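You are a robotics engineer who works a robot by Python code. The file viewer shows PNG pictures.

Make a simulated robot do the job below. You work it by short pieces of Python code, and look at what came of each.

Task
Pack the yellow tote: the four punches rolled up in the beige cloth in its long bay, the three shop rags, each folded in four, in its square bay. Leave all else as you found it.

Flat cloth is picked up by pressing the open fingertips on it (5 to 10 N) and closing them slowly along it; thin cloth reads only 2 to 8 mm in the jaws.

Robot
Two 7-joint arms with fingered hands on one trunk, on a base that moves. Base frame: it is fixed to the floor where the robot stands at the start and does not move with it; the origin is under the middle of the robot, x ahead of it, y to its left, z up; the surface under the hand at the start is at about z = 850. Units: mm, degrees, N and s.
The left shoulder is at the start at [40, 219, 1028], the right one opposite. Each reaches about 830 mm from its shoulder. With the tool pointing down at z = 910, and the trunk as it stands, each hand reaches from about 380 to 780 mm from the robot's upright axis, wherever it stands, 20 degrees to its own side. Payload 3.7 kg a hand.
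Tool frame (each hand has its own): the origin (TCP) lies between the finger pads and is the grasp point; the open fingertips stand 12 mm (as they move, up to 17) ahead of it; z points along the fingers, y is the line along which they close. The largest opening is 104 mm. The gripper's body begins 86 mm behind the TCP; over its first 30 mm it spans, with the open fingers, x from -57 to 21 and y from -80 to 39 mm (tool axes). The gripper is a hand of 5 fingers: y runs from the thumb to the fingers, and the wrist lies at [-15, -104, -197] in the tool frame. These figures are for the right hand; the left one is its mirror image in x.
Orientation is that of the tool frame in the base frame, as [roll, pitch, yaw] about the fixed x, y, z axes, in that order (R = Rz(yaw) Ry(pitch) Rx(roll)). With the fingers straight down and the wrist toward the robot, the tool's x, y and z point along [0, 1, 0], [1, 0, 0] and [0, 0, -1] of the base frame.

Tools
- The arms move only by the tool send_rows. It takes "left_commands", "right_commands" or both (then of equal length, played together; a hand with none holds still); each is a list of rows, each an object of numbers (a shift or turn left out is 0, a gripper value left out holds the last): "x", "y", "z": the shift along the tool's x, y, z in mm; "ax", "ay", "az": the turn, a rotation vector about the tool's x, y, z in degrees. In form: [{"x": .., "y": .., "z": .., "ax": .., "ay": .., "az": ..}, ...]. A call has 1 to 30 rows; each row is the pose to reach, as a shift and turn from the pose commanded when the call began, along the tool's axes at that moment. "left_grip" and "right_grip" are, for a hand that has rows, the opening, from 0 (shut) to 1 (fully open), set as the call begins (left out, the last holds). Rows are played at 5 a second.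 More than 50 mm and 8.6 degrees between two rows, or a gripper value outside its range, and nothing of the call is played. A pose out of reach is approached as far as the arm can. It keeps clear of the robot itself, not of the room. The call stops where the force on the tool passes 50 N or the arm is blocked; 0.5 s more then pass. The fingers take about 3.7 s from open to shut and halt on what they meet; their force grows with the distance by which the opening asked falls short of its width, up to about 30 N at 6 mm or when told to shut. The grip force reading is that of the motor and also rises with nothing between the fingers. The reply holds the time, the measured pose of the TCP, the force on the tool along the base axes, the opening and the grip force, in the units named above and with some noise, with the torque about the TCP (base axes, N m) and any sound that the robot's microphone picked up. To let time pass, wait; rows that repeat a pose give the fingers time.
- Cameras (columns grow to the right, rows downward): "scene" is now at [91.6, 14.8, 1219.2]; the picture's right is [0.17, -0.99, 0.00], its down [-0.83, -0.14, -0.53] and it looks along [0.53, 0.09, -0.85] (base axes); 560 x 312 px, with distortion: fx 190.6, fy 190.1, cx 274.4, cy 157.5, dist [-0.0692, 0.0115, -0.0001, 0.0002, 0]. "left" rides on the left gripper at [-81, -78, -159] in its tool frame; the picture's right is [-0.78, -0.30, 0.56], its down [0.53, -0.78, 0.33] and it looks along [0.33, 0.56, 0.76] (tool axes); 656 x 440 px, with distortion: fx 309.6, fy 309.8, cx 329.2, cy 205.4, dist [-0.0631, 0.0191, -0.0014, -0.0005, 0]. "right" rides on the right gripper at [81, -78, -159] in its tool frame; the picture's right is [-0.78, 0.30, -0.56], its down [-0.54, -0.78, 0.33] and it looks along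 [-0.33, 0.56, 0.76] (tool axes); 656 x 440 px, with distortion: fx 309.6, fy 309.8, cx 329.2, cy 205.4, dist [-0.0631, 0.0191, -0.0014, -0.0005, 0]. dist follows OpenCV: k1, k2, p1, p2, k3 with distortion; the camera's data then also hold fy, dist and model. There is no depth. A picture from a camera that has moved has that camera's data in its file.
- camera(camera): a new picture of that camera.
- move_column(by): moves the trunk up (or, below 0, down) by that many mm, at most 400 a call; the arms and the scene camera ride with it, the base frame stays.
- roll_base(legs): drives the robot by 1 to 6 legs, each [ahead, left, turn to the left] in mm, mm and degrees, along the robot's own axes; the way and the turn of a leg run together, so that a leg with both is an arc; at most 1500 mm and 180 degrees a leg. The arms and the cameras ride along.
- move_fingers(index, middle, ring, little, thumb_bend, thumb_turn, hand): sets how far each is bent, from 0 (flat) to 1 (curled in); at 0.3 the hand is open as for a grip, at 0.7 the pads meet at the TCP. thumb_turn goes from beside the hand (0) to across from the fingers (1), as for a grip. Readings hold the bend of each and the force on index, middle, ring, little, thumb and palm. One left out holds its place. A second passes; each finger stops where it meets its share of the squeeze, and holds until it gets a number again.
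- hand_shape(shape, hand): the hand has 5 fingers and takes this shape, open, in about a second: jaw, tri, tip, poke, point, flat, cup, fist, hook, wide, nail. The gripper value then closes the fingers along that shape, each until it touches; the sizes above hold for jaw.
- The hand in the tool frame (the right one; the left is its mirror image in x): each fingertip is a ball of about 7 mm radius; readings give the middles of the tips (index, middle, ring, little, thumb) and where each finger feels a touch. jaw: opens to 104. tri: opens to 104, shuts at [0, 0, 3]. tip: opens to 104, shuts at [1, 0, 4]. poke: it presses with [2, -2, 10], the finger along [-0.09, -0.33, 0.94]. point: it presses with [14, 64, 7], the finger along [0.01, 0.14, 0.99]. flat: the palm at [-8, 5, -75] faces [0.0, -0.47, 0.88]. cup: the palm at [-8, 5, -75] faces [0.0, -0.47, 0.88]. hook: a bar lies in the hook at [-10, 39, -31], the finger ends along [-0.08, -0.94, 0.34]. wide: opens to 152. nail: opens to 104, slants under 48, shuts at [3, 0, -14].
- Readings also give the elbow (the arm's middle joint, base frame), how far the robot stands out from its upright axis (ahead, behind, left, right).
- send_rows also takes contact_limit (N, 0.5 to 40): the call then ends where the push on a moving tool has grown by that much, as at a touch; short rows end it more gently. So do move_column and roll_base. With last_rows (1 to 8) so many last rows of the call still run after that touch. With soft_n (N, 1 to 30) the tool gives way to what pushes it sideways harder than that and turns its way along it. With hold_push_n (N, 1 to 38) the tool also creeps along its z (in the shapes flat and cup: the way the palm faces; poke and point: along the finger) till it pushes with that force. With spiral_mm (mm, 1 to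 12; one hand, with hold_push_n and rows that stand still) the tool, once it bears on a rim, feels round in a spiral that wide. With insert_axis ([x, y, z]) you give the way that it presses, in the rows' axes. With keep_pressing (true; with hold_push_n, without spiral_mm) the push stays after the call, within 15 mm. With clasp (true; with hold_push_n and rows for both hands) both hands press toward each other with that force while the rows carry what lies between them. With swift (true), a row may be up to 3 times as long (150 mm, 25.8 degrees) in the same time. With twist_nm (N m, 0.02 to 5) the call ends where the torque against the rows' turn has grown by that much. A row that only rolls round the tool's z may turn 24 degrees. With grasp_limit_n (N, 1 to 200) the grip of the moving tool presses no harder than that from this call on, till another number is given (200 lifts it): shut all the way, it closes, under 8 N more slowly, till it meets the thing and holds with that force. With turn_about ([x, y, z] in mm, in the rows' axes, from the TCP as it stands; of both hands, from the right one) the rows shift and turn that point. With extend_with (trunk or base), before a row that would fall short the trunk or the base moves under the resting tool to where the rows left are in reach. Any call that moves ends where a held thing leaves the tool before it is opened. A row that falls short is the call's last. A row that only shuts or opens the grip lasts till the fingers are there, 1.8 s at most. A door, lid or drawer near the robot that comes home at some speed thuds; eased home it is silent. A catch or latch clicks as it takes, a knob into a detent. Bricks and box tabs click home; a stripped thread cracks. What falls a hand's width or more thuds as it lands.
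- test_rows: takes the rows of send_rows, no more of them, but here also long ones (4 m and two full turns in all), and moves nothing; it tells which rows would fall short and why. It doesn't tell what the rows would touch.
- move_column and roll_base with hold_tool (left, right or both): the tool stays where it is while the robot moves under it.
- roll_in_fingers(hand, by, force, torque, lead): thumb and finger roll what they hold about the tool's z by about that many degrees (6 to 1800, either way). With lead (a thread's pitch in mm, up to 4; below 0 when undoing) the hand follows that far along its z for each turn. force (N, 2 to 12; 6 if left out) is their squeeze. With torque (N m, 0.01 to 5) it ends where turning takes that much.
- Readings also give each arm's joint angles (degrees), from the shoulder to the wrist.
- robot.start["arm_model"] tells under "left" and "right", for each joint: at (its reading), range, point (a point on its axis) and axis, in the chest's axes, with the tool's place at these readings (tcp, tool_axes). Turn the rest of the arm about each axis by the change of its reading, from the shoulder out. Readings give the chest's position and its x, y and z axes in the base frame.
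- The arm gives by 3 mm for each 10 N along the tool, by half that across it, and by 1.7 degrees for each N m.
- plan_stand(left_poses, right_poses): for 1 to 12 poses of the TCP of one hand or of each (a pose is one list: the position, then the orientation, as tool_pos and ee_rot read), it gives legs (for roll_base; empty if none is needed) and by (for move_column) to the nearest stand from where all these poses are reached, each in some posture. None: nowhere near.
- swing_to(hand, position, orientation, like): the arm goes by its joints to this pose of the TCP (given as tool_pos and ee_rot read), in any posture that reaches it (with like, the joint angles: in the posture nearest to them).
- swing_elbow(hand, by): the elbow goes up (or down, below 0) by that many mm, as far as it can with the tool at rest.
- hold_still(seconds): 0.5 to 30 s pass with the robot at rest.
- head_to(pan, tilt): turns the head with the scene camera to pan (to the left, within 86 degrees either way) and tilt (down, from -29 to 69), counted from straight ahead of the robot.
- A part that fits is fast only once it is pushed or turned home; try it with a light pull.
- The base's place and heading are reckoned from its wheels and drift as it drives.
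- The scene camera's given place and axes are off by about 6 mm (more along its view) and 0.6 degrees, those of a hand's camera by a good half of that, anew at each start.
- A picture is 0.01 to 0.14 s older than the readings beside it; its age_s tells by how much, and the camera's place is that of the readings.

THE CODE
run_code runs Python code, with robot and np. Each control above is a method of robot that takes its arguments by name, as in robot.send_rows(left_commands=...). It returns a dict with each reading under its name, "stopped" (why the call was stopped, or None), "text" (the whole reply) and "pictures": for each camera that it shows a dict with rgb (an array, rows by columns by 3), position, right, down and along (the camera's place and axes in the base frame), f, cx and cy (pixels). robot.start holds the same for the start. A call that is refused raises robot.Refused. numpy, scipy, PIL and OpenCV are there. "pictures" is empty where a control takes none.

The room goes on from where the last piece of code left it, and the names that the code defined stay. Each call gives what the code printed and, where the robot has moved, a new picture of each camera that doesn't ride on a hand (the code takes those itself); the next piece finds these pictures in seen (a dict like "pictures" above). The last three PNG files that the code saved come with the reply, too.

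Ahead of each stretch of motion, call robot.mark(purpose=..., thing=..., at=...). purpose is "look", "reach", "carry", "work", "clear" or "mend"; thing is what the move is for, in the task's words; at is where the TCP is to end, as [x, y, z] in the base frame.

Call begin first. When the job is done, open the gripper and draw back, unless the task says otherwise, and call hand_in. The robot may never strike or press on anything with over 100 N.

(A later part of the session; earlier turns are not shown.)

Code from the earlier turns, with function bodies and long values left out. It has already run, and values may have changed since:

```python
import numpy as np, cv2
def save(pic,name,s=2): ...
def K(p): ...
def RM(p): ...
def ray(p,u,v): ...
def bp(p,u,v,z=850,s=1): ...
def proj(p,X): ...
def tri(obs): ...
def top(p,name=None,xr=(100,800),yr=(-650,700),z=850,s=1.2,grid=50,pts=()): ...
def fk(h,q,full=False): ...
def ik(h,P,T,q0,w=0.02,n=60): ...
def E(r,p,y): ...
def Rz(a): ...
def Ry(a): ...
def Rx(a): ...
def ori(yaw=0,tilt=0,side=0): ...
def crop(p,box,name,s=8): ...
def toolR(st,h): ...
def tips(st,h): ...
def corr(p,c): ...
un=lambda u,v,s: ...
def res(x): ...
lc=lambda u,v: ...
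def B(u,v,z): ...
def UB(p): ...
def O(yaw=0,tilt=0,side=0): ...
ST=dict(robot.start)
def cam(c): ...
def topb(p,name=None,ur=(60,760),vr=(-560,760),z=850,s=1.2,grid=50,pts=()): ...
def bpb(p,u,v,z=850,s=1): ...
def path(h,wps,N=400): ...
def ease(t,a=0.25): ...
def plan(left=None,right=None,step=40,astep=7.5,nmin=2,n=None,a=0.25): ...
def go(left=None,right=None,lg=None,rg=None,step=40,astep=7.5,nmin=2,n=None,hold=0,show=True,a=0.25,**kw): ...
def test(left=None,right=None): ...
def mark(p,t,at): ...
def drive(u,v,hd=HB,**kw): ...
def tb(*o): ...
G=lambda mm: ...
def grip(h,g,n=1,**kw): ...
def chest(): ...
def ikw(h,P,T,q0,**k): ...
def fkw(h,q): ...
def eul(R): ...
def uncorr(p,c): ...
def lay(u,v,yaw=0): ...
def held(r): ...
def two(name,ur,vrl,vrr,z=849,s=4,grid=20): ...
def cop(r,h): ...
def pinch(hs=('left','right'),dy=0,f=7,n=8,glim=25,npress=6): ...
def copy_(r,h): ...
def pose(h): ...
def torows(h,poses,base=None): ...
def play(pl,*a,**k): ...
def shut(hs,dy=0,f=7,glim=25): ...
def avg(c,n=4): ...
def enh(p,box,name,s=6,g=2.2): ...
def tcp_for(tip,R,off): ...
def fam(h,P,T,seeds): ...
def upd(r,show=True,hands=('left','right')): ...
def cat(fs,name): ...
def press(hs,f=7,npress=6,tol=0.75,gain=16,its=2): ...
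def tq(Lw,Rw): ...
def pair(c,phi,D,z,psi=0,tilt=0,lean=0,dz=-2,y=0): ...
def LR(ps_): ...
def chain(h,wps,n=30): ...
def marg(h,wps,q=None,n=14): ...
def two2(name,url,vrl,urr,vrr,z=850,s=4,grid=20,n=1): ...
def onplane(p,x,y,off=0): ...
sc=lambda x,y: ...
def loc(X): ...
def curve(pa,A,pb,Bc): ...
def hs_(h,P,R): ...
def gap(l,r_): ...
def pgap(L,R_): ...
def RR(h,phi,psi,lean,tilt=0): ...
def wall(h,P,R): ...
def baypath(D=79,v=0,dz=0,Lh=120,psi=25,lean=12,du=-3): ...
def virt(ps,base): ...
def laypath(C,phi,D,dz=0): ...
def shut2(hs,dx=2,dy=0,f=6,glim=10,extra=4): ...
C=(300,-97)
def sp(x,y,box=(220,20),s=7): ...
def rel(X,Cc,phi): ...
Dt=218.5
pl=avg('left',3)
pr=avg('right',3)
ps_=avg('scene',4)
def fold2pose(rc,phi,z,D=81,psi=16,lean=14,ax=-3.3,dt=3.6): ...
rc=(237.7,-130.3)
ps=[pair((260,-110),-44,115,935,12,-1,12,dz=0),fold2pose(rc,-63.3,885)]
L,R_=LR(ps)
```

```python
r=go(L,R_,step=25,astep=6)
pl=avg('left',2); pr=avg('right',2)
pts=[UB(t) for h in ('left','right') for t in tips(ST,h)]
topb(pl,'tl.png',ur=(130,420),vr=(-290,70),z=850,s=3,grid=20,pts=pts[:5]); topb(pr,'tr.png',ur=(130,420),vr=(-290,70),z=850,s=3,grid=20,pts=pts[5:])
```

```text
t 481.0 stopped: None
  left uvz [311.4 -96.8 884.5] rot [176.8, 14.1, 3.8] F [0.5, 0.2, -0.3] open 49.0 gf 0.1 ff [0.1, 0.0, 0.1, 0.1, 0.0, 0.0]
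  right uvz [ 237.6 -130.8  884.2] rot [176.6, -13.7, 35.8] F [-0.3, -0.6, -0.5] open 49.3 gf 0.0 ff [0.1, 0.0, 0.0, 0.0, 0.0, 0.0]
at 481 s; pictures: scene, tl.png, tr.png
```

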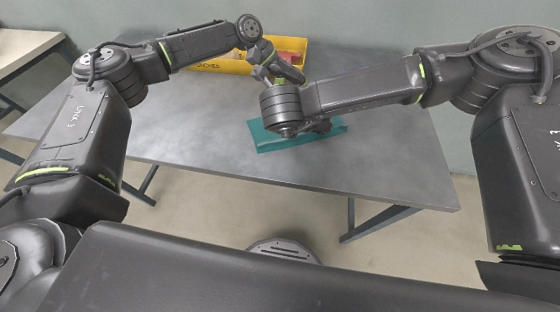

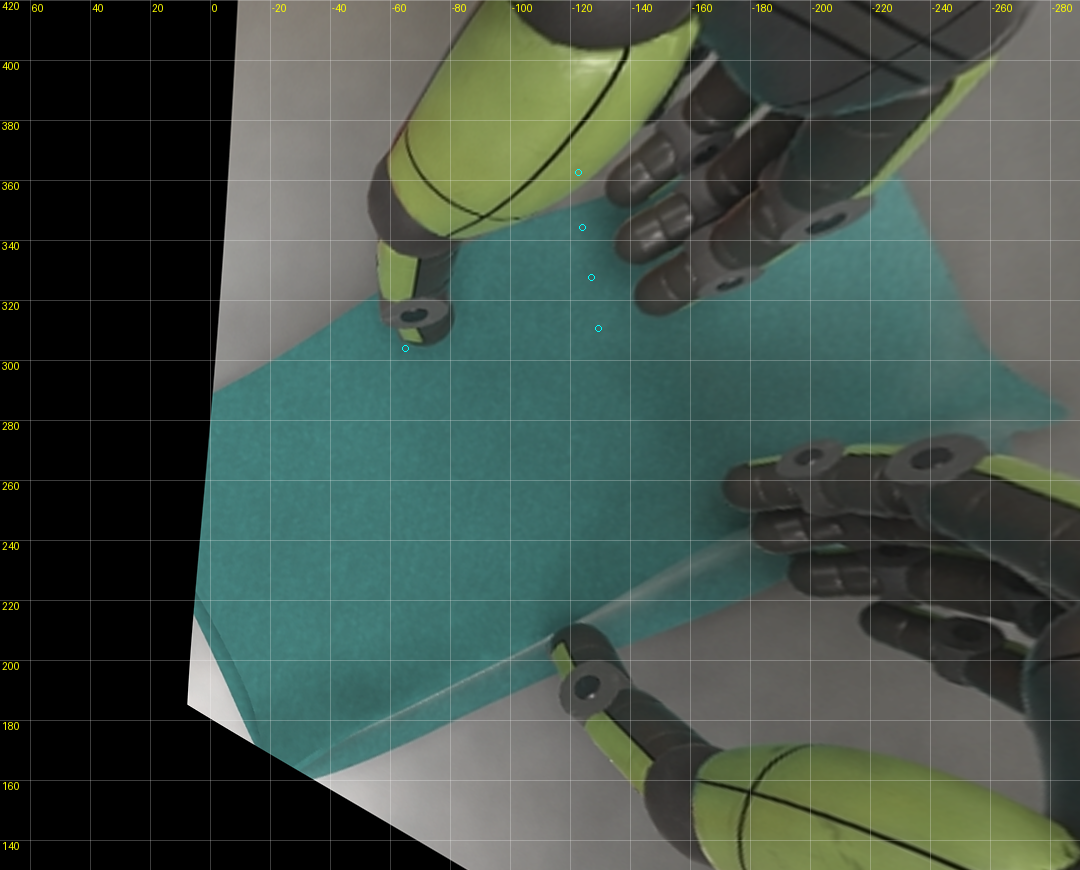

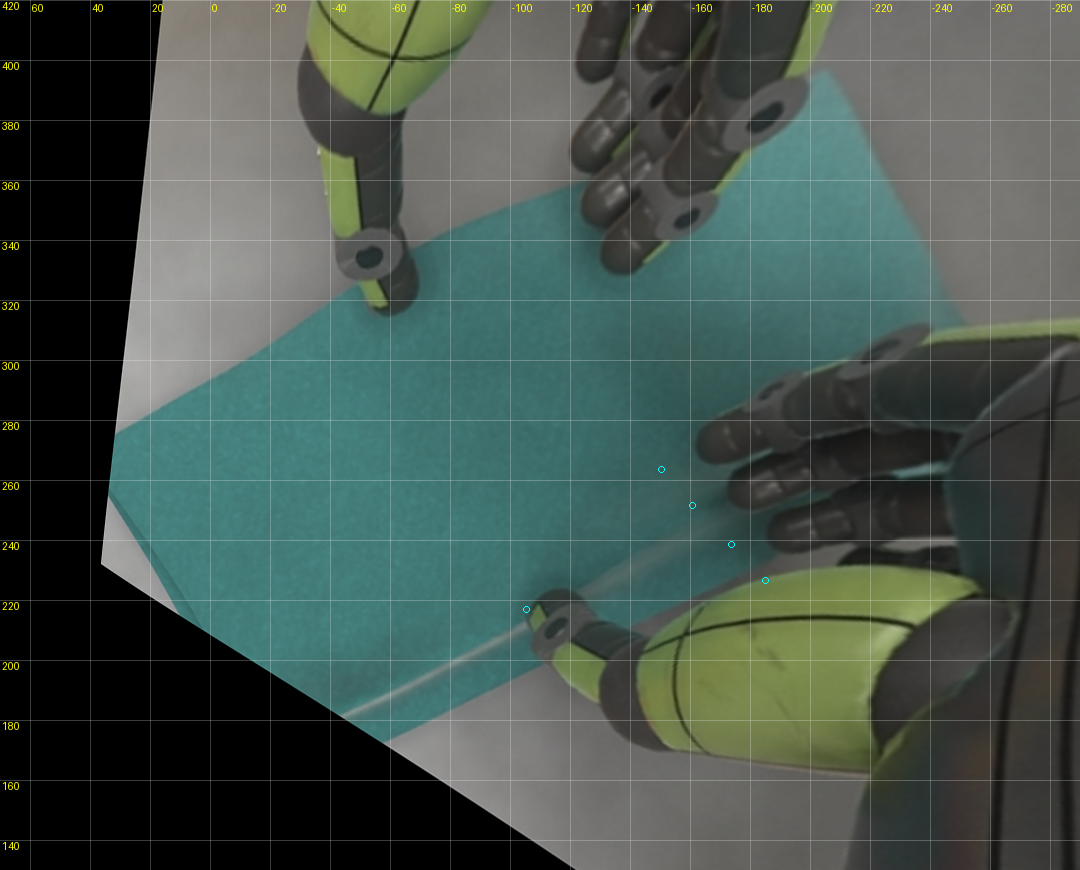

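```python
rc2=np.array(rc)+3*np.array([.449,-.893])+1.5*np.array([.893,.449])
ps=[fold2pose(rc2,-63.3,865.5,D=80.5)]
L,R_=LR(ps); print(gap(*ps[0]))
mark('reach','teal shop rag',R_[-1][0])
r=go(L,R_,step=8)
r=press(('left','right'),f=7,npress=6,its=2)
for h in ('left','right'): print(h,[UB(t).tolist() for t in tips(ST,h)], ST[h+'_finger forces'],ST[h+'_ee_rot'])
pl=cam('left'); pr=cam('right'); save(pl,'l.png'); save(pr,'r.png')
```

```text
(5.6, 0, 0)
t 482.3 stopped: None
  left uvz [313.5 -99.8 865.6] rot [176.8, 14.1, 3.8] F [0.6, 0.2, -0.3] open 49.0 gf 0.1 ff [0.1, 0.1, 0.1, 0.0, 0.0, 0.0]
  right uvz [ 240.  -131.7  865.7] rot [176.7, -14.0, 36.1] F [0.0, -0.4, -0.4] open 49.3 gf 0.2 ff [0.0, 0.0, 0.0, 0.1, 0.1, 0.0]
  press {'left': (8.9, -32, [312.8, -100.6, 862.1]), 'right': (8.8, -11, [241.4, -130.8, 862.3])}
  press {'left': (6.6, 17, [312.4, -100.9, 862.1]), 'right': (5.8, 5, [241.4, -130.6, 861.8])}
left [[311.4, -133.7, 861.1], [328.5, -131.1, 856.8], [345.4, -126.9, 856.8], [363.5, -126.9, 865.3], [305.0, -69.4, 857.6]] [0.0, 0.0, 0.0, 0.0, 0.0, 0.0] [177.1, 13.7, 3.9]
right [[267.4, -150.2, 861.3], [255.5, -160.7, 857.6], [243.5, -173.1, 857.6], [230.6, -185.2, 865.1], [218.6, -105.9, 858.1]] [0.0, 0.0, 0.0, 0.1, 0.0, 0.1] [176.5, -14.0, 36.1]
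at 485 s; pictures: scene, l.png, r.png
```

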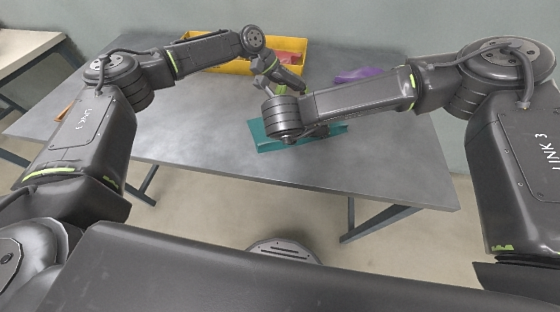

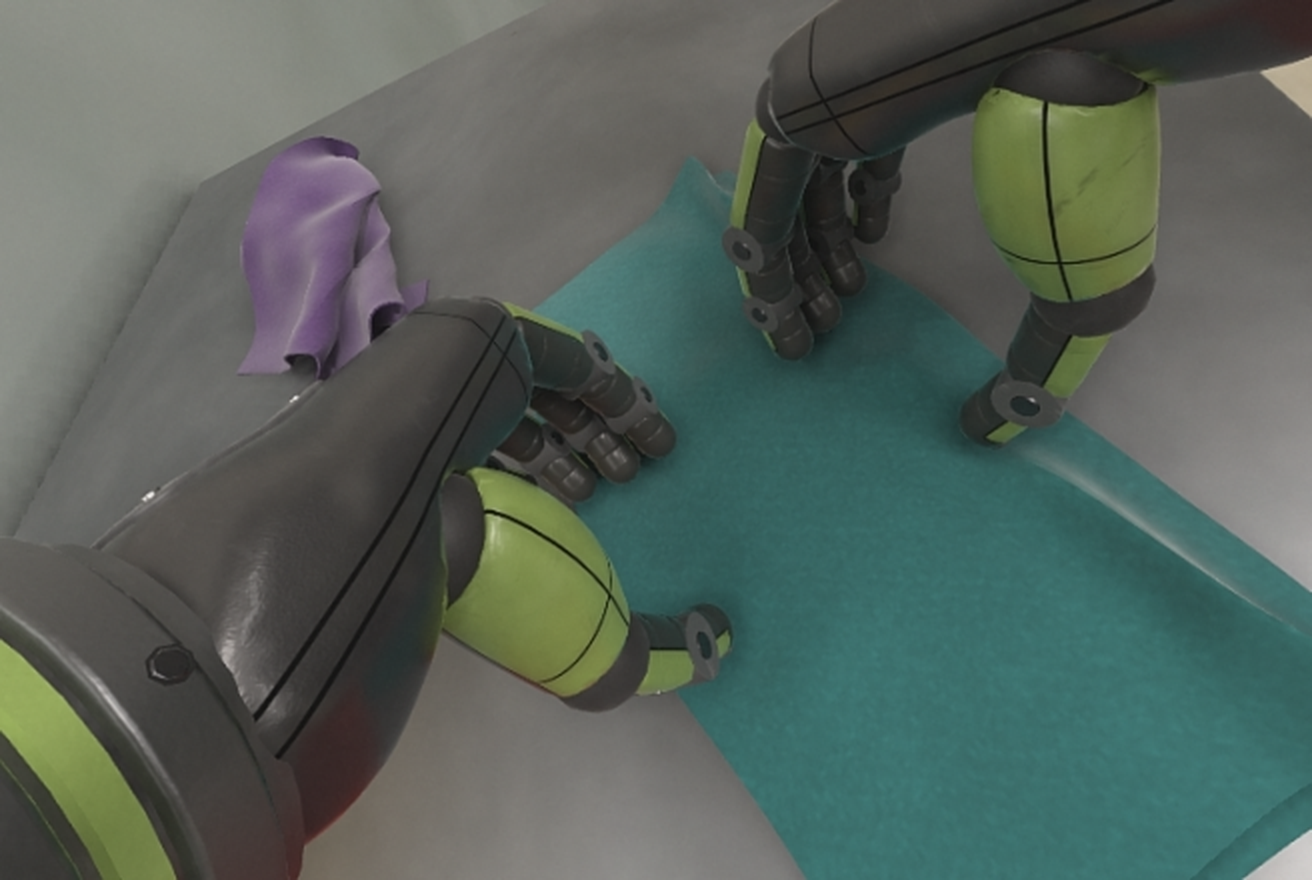

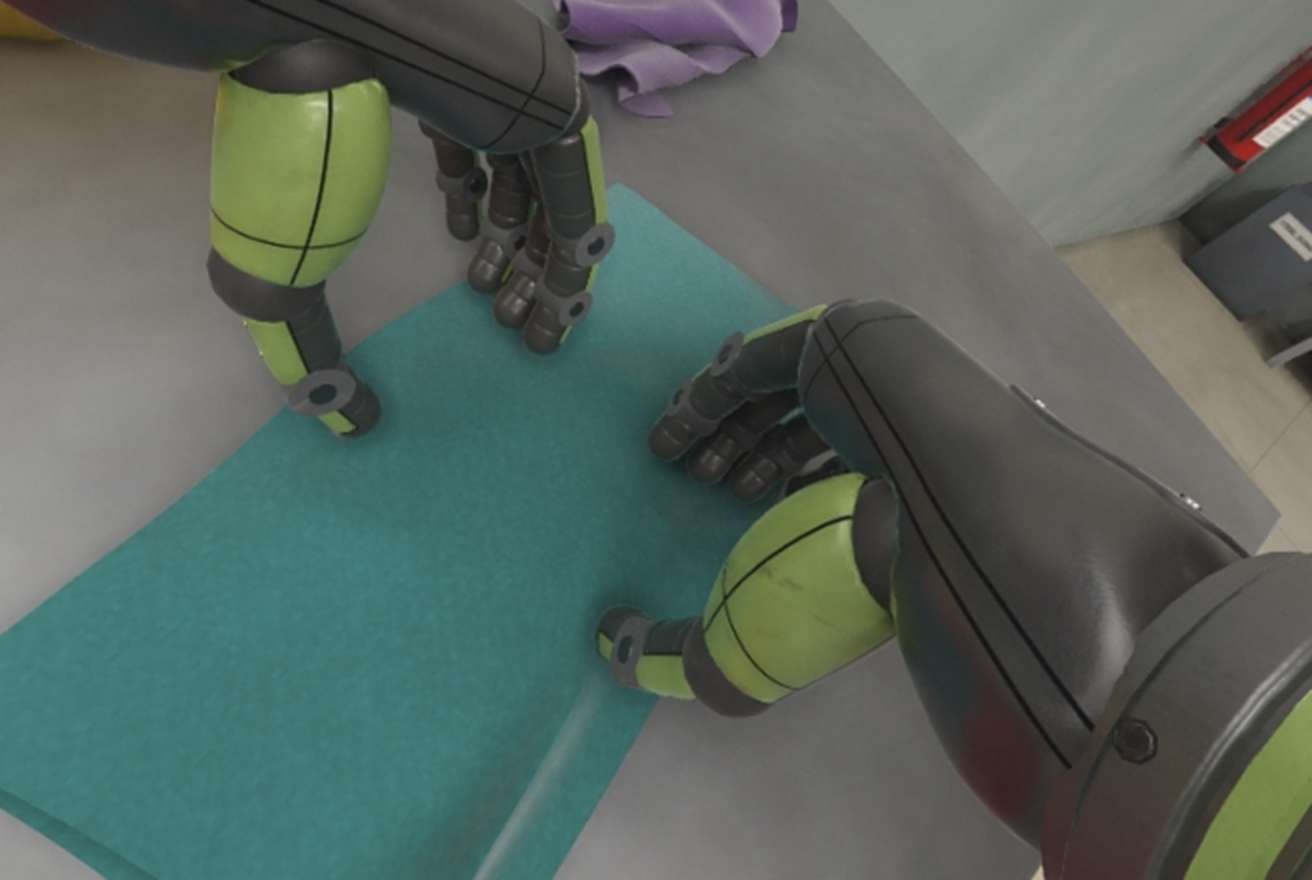

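```python
r=shut2(('left','right'),dx=0,f=6,glim=10)
pl=cam('left'); pr=cam('right'); save(pl,'l.png'); save(pr,'r.png')
```

```text
t 490.4 stopped: None
  left uvz [ 310.5 -103.   862.4] rot [177.0, 14.0, 3.8] F [-3.7, -1.3, 7.5] open 0.0 gf 9.8 ff [0.0, 0.0, 0.1, 0.0, 0.0, 0.0]
  right uvz [ 243.5 -130.9  863.4] rot [176.4, -14.5, 36.1] F [2.5, 0.5, 8.3] open 0.0 gf 9.4 ff [0.0, 0.1, 0.1, 0.0, 0.0, 0.1]
   left [[-8.6, 3.7, 5.0], [11.2, 5.8, 4.7], [-0.9, -11.1, 3.6]]
   right [[5.3, 3.0, 4.2], [-11.4, 5.8, 3.9], [-1.7, -10.5, 4.2]]
at 490 s; pictures: scene, l.png, r.png
```

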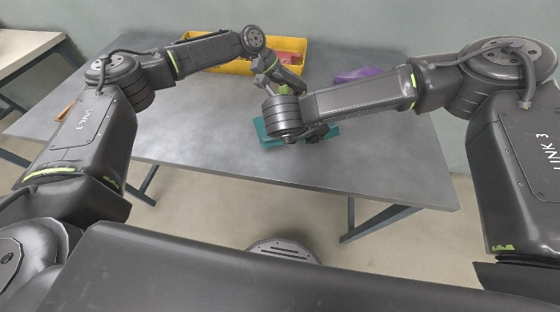

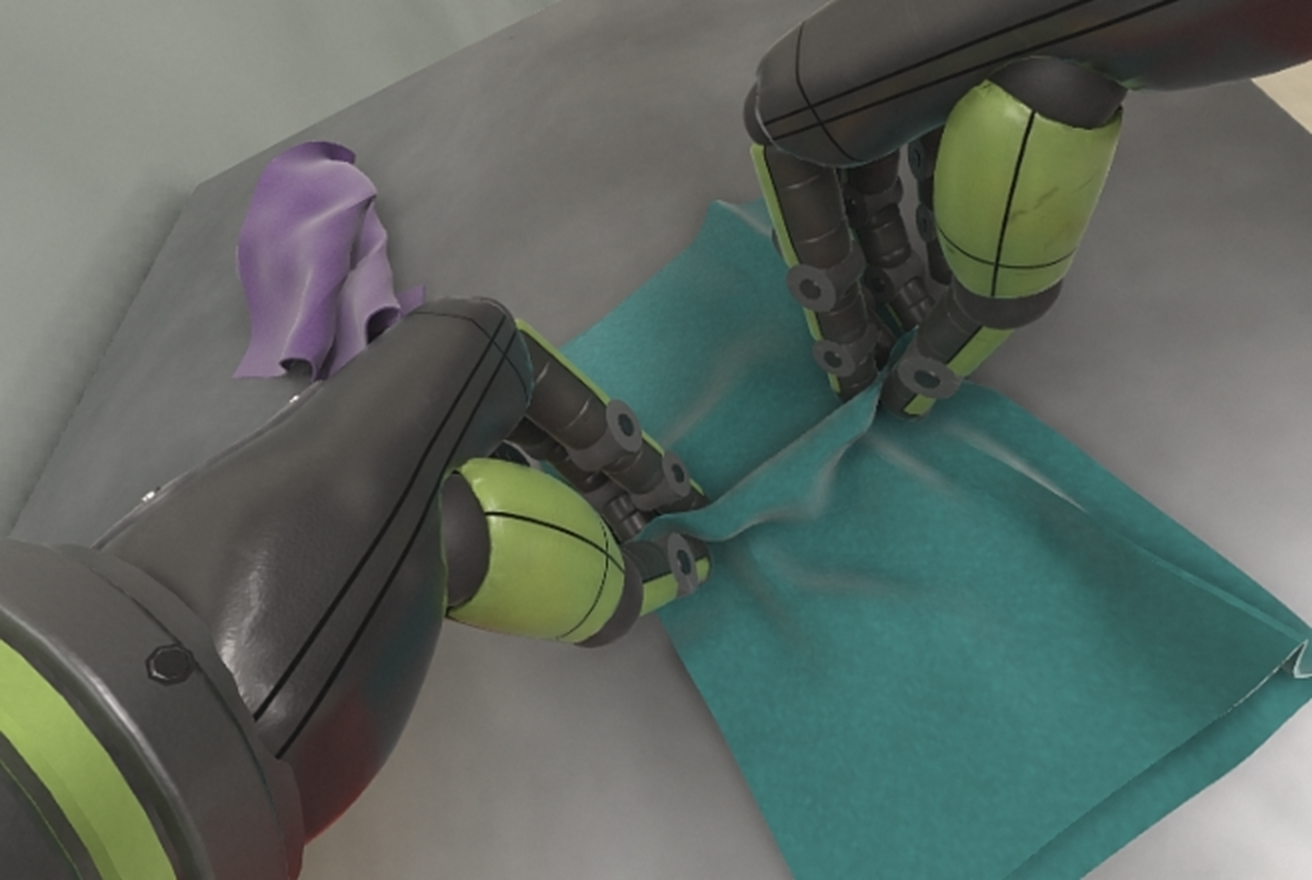

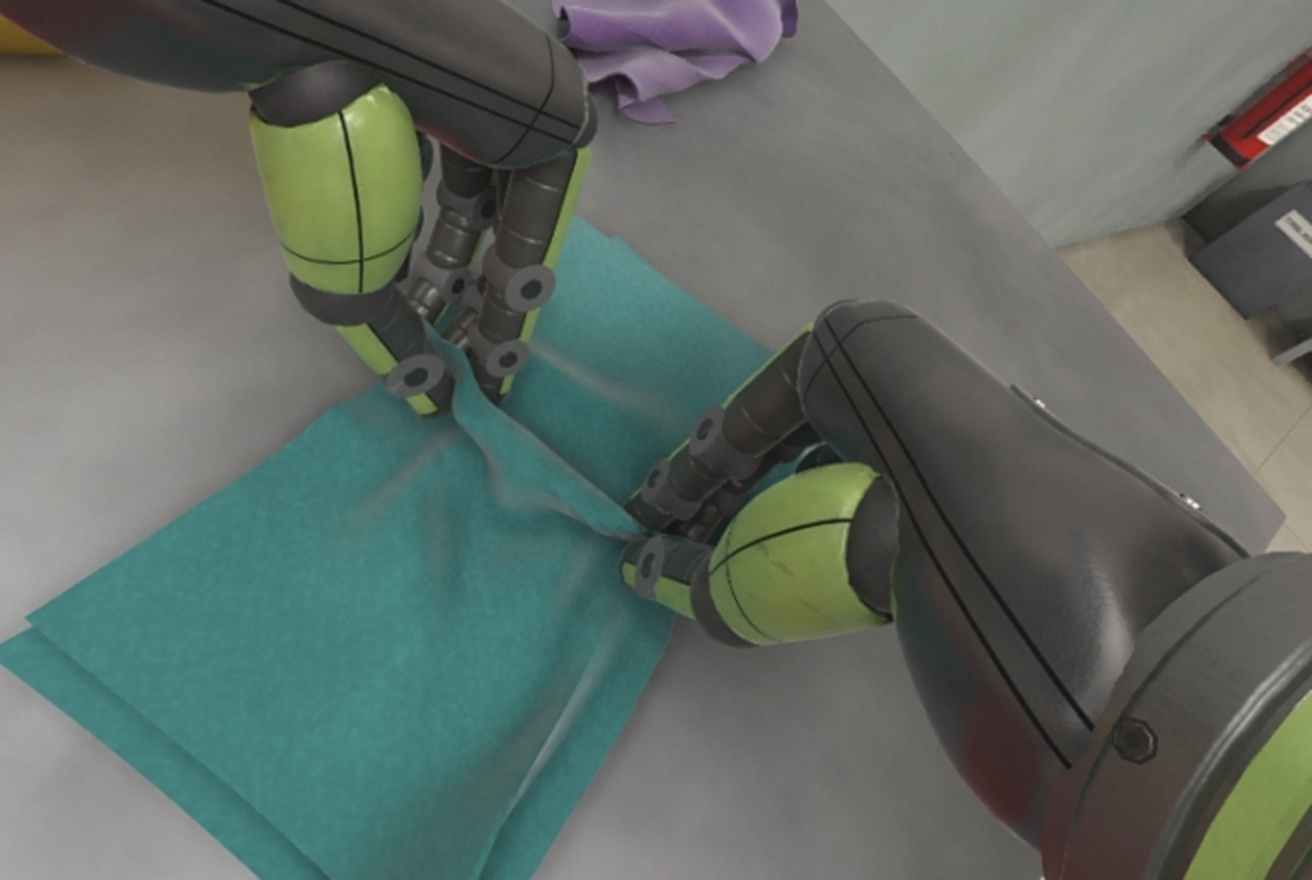

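```python
W={}
for h in ('left','right'):
    p,R=pose(h); W[h]=[(p+[0,0,55],R)]
mark('carry','teal shop rag',W['right'][-1][0])
r=go(W['left'],W['right'],n=6)
for h in ('left','right'): print([ST[h+'_fingertips'][i] for i in (0,1,4)])
pl=cam('left'); pr=cam('right'); save(pl,'l.png'); save(pr,'r.png')
ps_=avg('scene',4); enh(ps_,(235,90,355,170),'s.png',9,1.3)
```

```text
t 492.0 stopped: None
  left uvz [ 312.  -101.   916.1] rot [177.4, 14.1, 4.0] F [-3.0, -1.0, -0.7] open 0.0 gf 9.7 ff [0.0, 0.0, 0.0, 0.0, 0.0, 0.0]
  right uvz [ 242.4 -131.3  917.7] rot [176.7, -14.2, 36.0] F [3.4, 0.5, -0.5] open 0.0 gf 10.2 ff [0.0, 0.0, 0.0, 0.1, 0.0, 0.1]
[[-8.6, 3.7, 5.0], [10.4, 4.7, 4.2], [-1.5, -9.8, 4.2]]
[[5.3, 4.7, 5.1], [-10.7, 5.0, 3.7], [-0.4, -9.2, 4.7]]
at 492 s; pictures: scene, l.png, r.png, s.png
```

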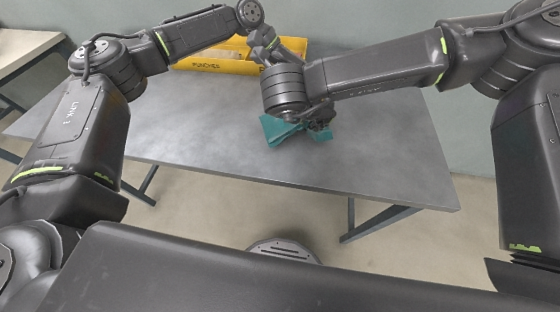

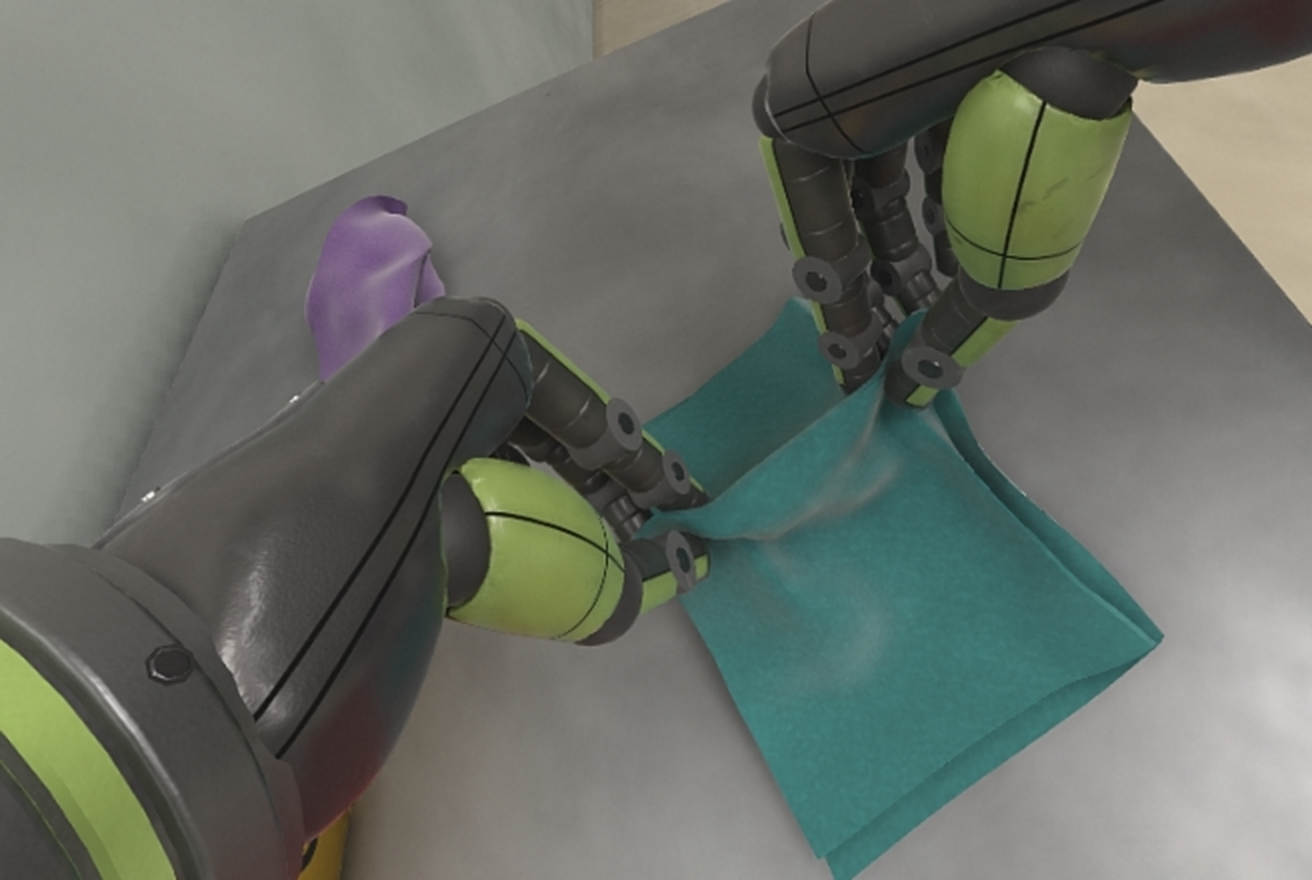

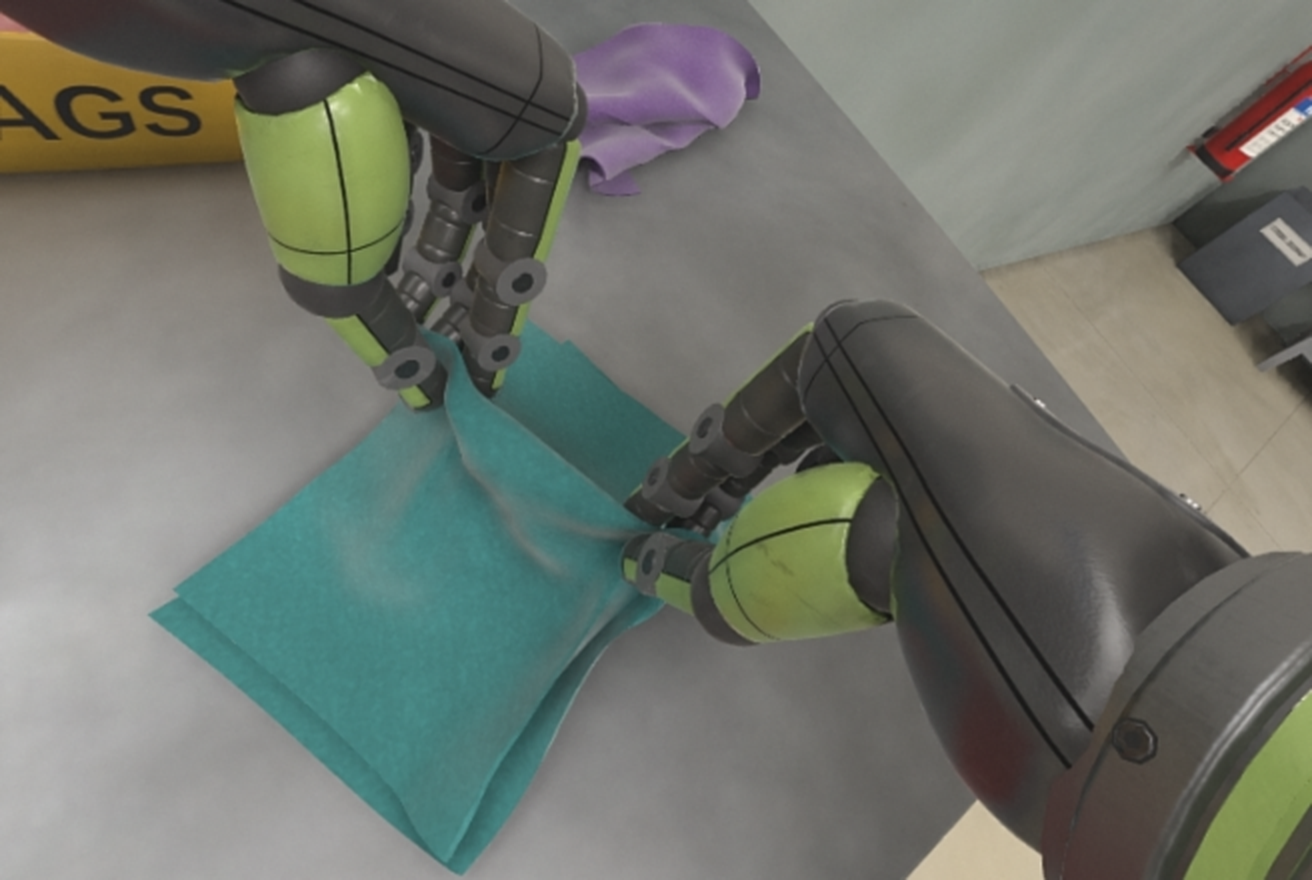

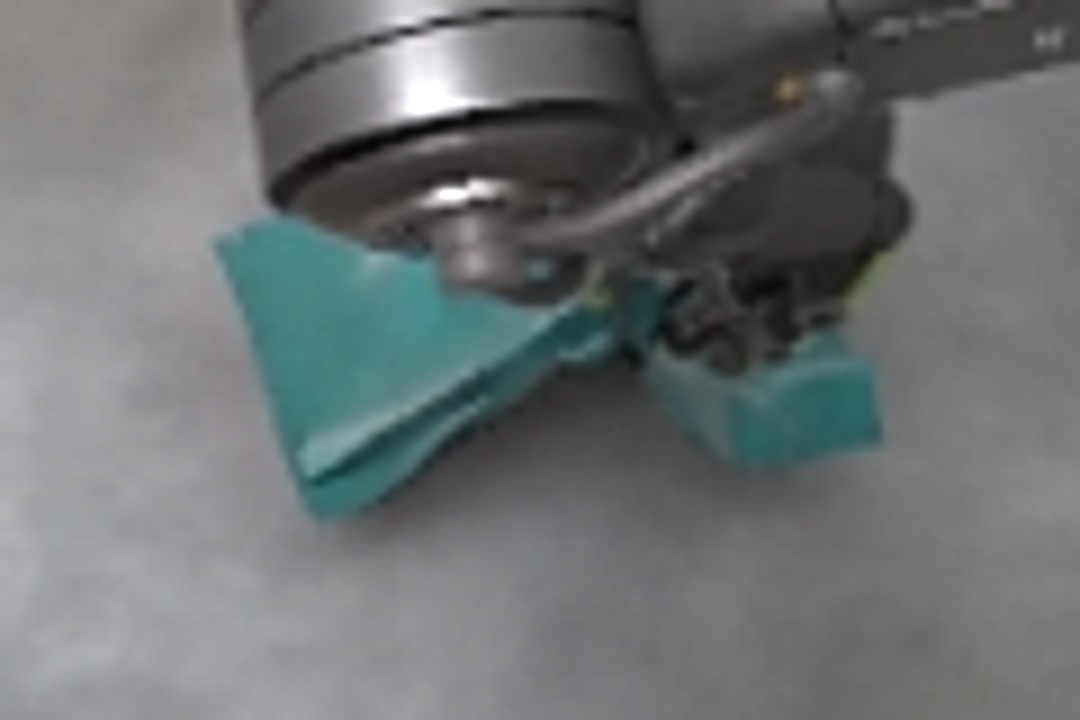

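```python
pL,pR=UB(ST['left_tool_pos']),UB(ST['right_tool_pos']); c0=(pL+pR)[:2]/2; print(c0,np.linalg.norm((pL-pR)[:2]), np.degrees(np.arctan2(*(pL-pR)[1::-1]))-90)
ps=[pair(c0,-65,75,978,19,-2,14.5,dz=1),pair(c0+[25,-8],-42,74,1025,22,4,13.5,dz=0),pair((380,-138),0,73,1058,25,12,12.5,dz=-1)]
L,R_=LR(ps); print(pgap(L,R_),tq(L,R_))
mark('carry','teal shop rag',B(550,-38,885))
r=go(L,R_,step=22,astep=5)
for h in ('left','right'): print([ST[h+'_fingertips'][i] for i in (0,1,4)], ST[h+'_joint angles'])
pl=cam('left'); pr=cam('right'); ps_=avg('scene',4); save(pl,'l.png'); save(pr,'r.png'); enh(ps_,(270,20,370,100),'s.png',10,1.0)
```

```text
[ 277.2  -116.15] 75.90948557327997 -66.47434839184892
(1.9, 0, 0) every row is in reach
t 499.4 stopped: None
  left uvz [ 380.2 -101.5 1059.2] rot [168.9, 7.3, 56.4] F [-0.9, -2.4, -1.1] open 0.0 gf 9.9 ff [0.1, 0.0, 0.0, 0.0, 0.0, 0.1]
  right uvz [ 379.4 -174.5 1056.6] rot [169.3, -7.5, 110.0] F [0.5, 2.0, 0.2] open 0.0 gf 10.1 ff [0.0, 0.1, 0.0, 0.1, 0.0, 0.0]
[[-8.1, 5.5, 5.0], [11.6, 5.8, 3.5], [0.4, -9.8, 3.4]] [119.4, 29.9, -107.6, 90.2, 90.8, -44.5, 43.2]
[[4.8, 4.7, 4.5], [-10.7, 5.0, 3.7], [0.0, -9.0, 3.5]] [108.3, 32.8, -91.9, 90.4, -97.0, 54.5, -139.5]
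at 500 s; pictures: scene, l.png, r.png, s.png
```

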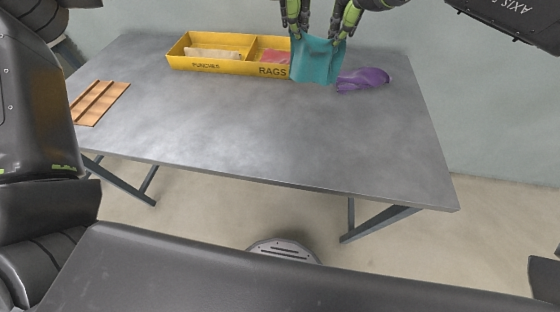

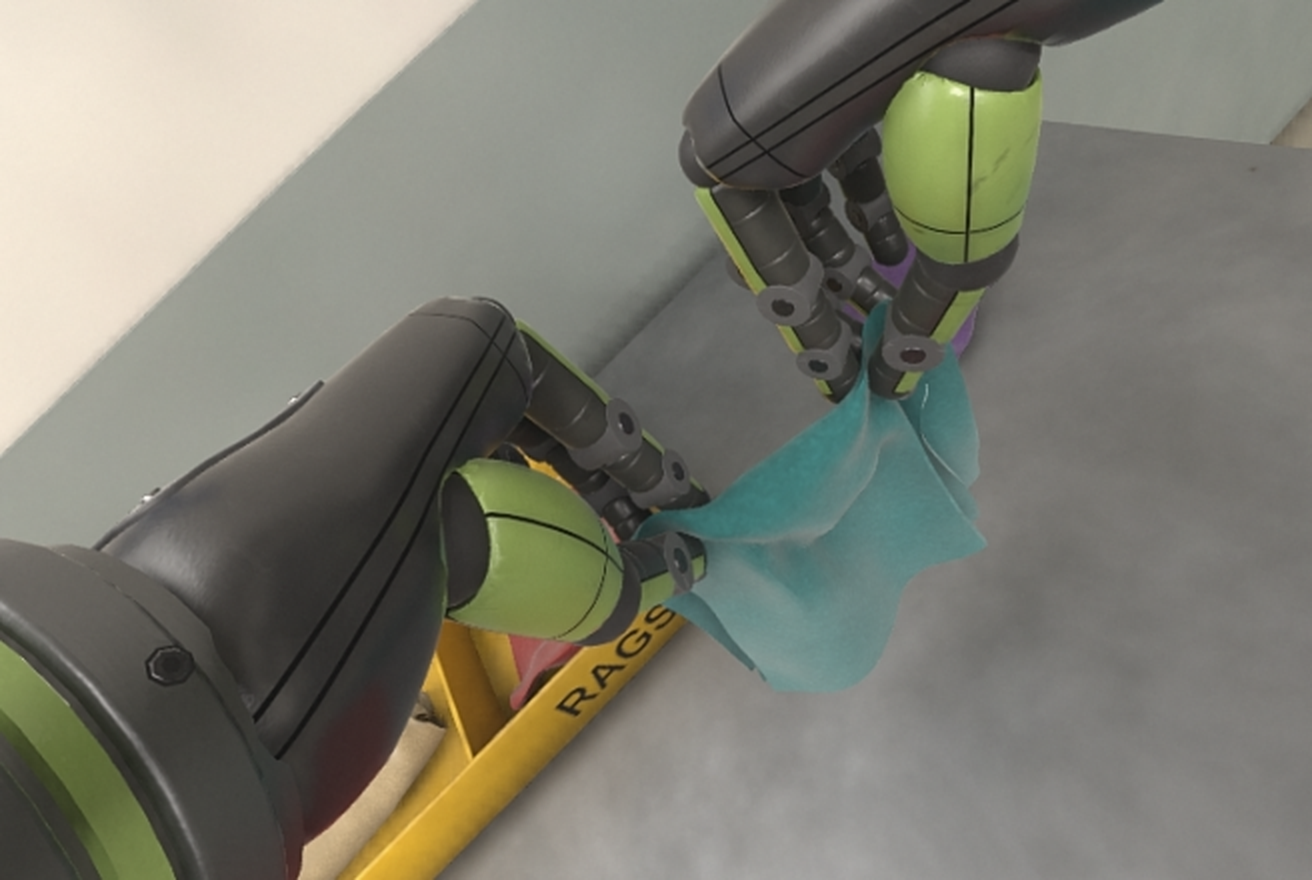

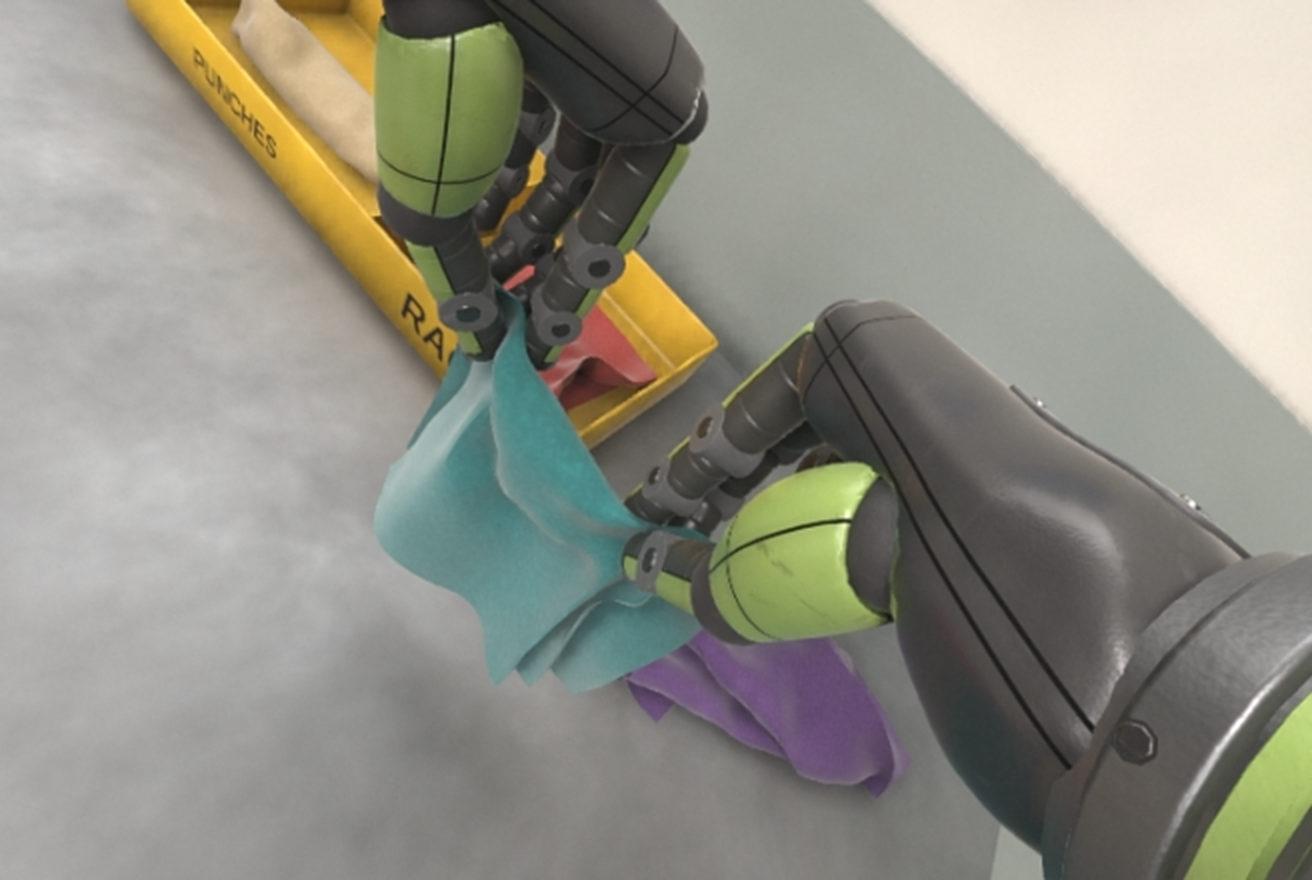

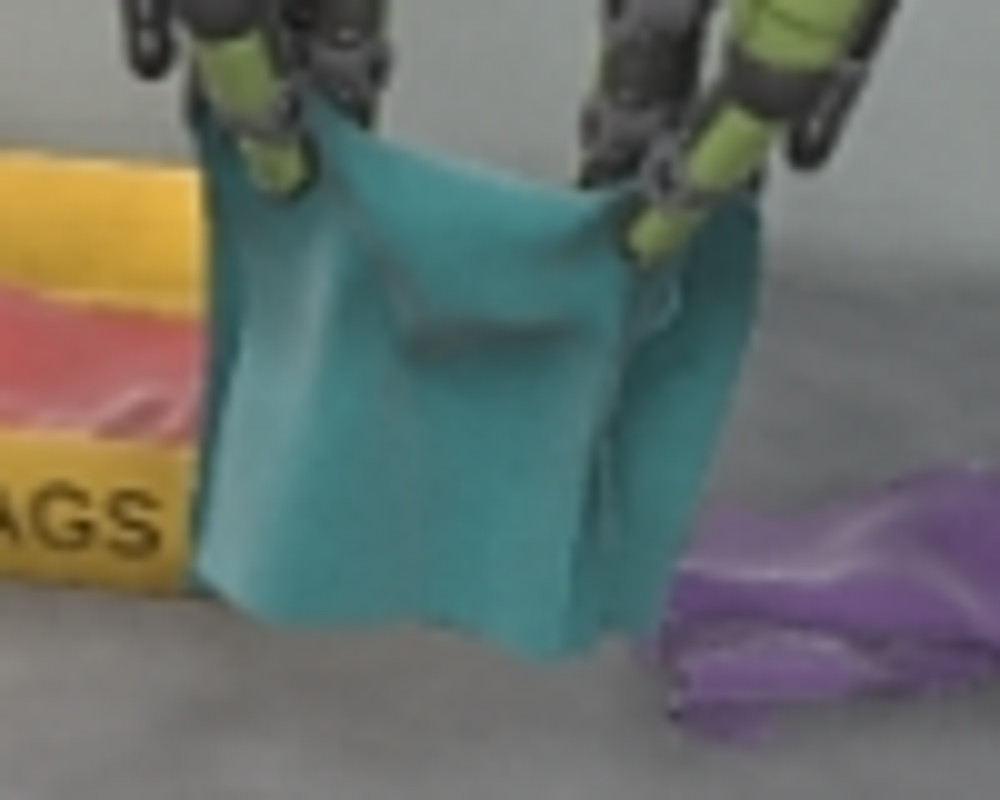

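```python
S=lambda x,y:sp(x,y,(270,20),10)
print(tb((pl,986,543,2),S(545,657)), tb((pr,497,685,2),S(545,657)), tb((pl,775,690,2),S(200,585)), tb((pr,580,692,2),S(635,640)))
drive(-49,6)
pl=cam('left'); pr=cam('right'); ps_=avg('scene',4); save(pl,'l.png'); save(pr,'r.png'); topb(ps_,'s.png',ur=(440,760),vr=(-160,460),z=907,s=1.8,grid=50)
```

```text
(array([ 338.2, -176. ,  955.2]), [2.0, 2.0]) (array([ 352.4, -178.2,  943.8]), [2.2, 2.2]) (array([370.5, -77.5, 943. ]), [0.4, 0.4]) (array([ 383.3, -207. ,  930.4]), [2.6, 2.6])
t 502.2 stopped: None
  left uvz [ 537.3   41.  1058.8] rot [168.9, 7.3, 56.4] F [-1.2, -2.6, -0.9] open 0.0 gf 9.8 ff [0.1, 0.0, 0.0, 0.1, 0.0, 0.0]
  right uvz [ 537.   -32.2 1056.4] rot [169.3, -7.5, 110.2] F [0.1, 1.7, 0.1] open 0.0 gf 9.6 ff [0.0, 0.1, 0.0, 0.0, 0.0, 0.0]
base [-44.1  10.7   0. ] -6.6
at 503 s; pictures: scene, l.png, r.png, s.png
```

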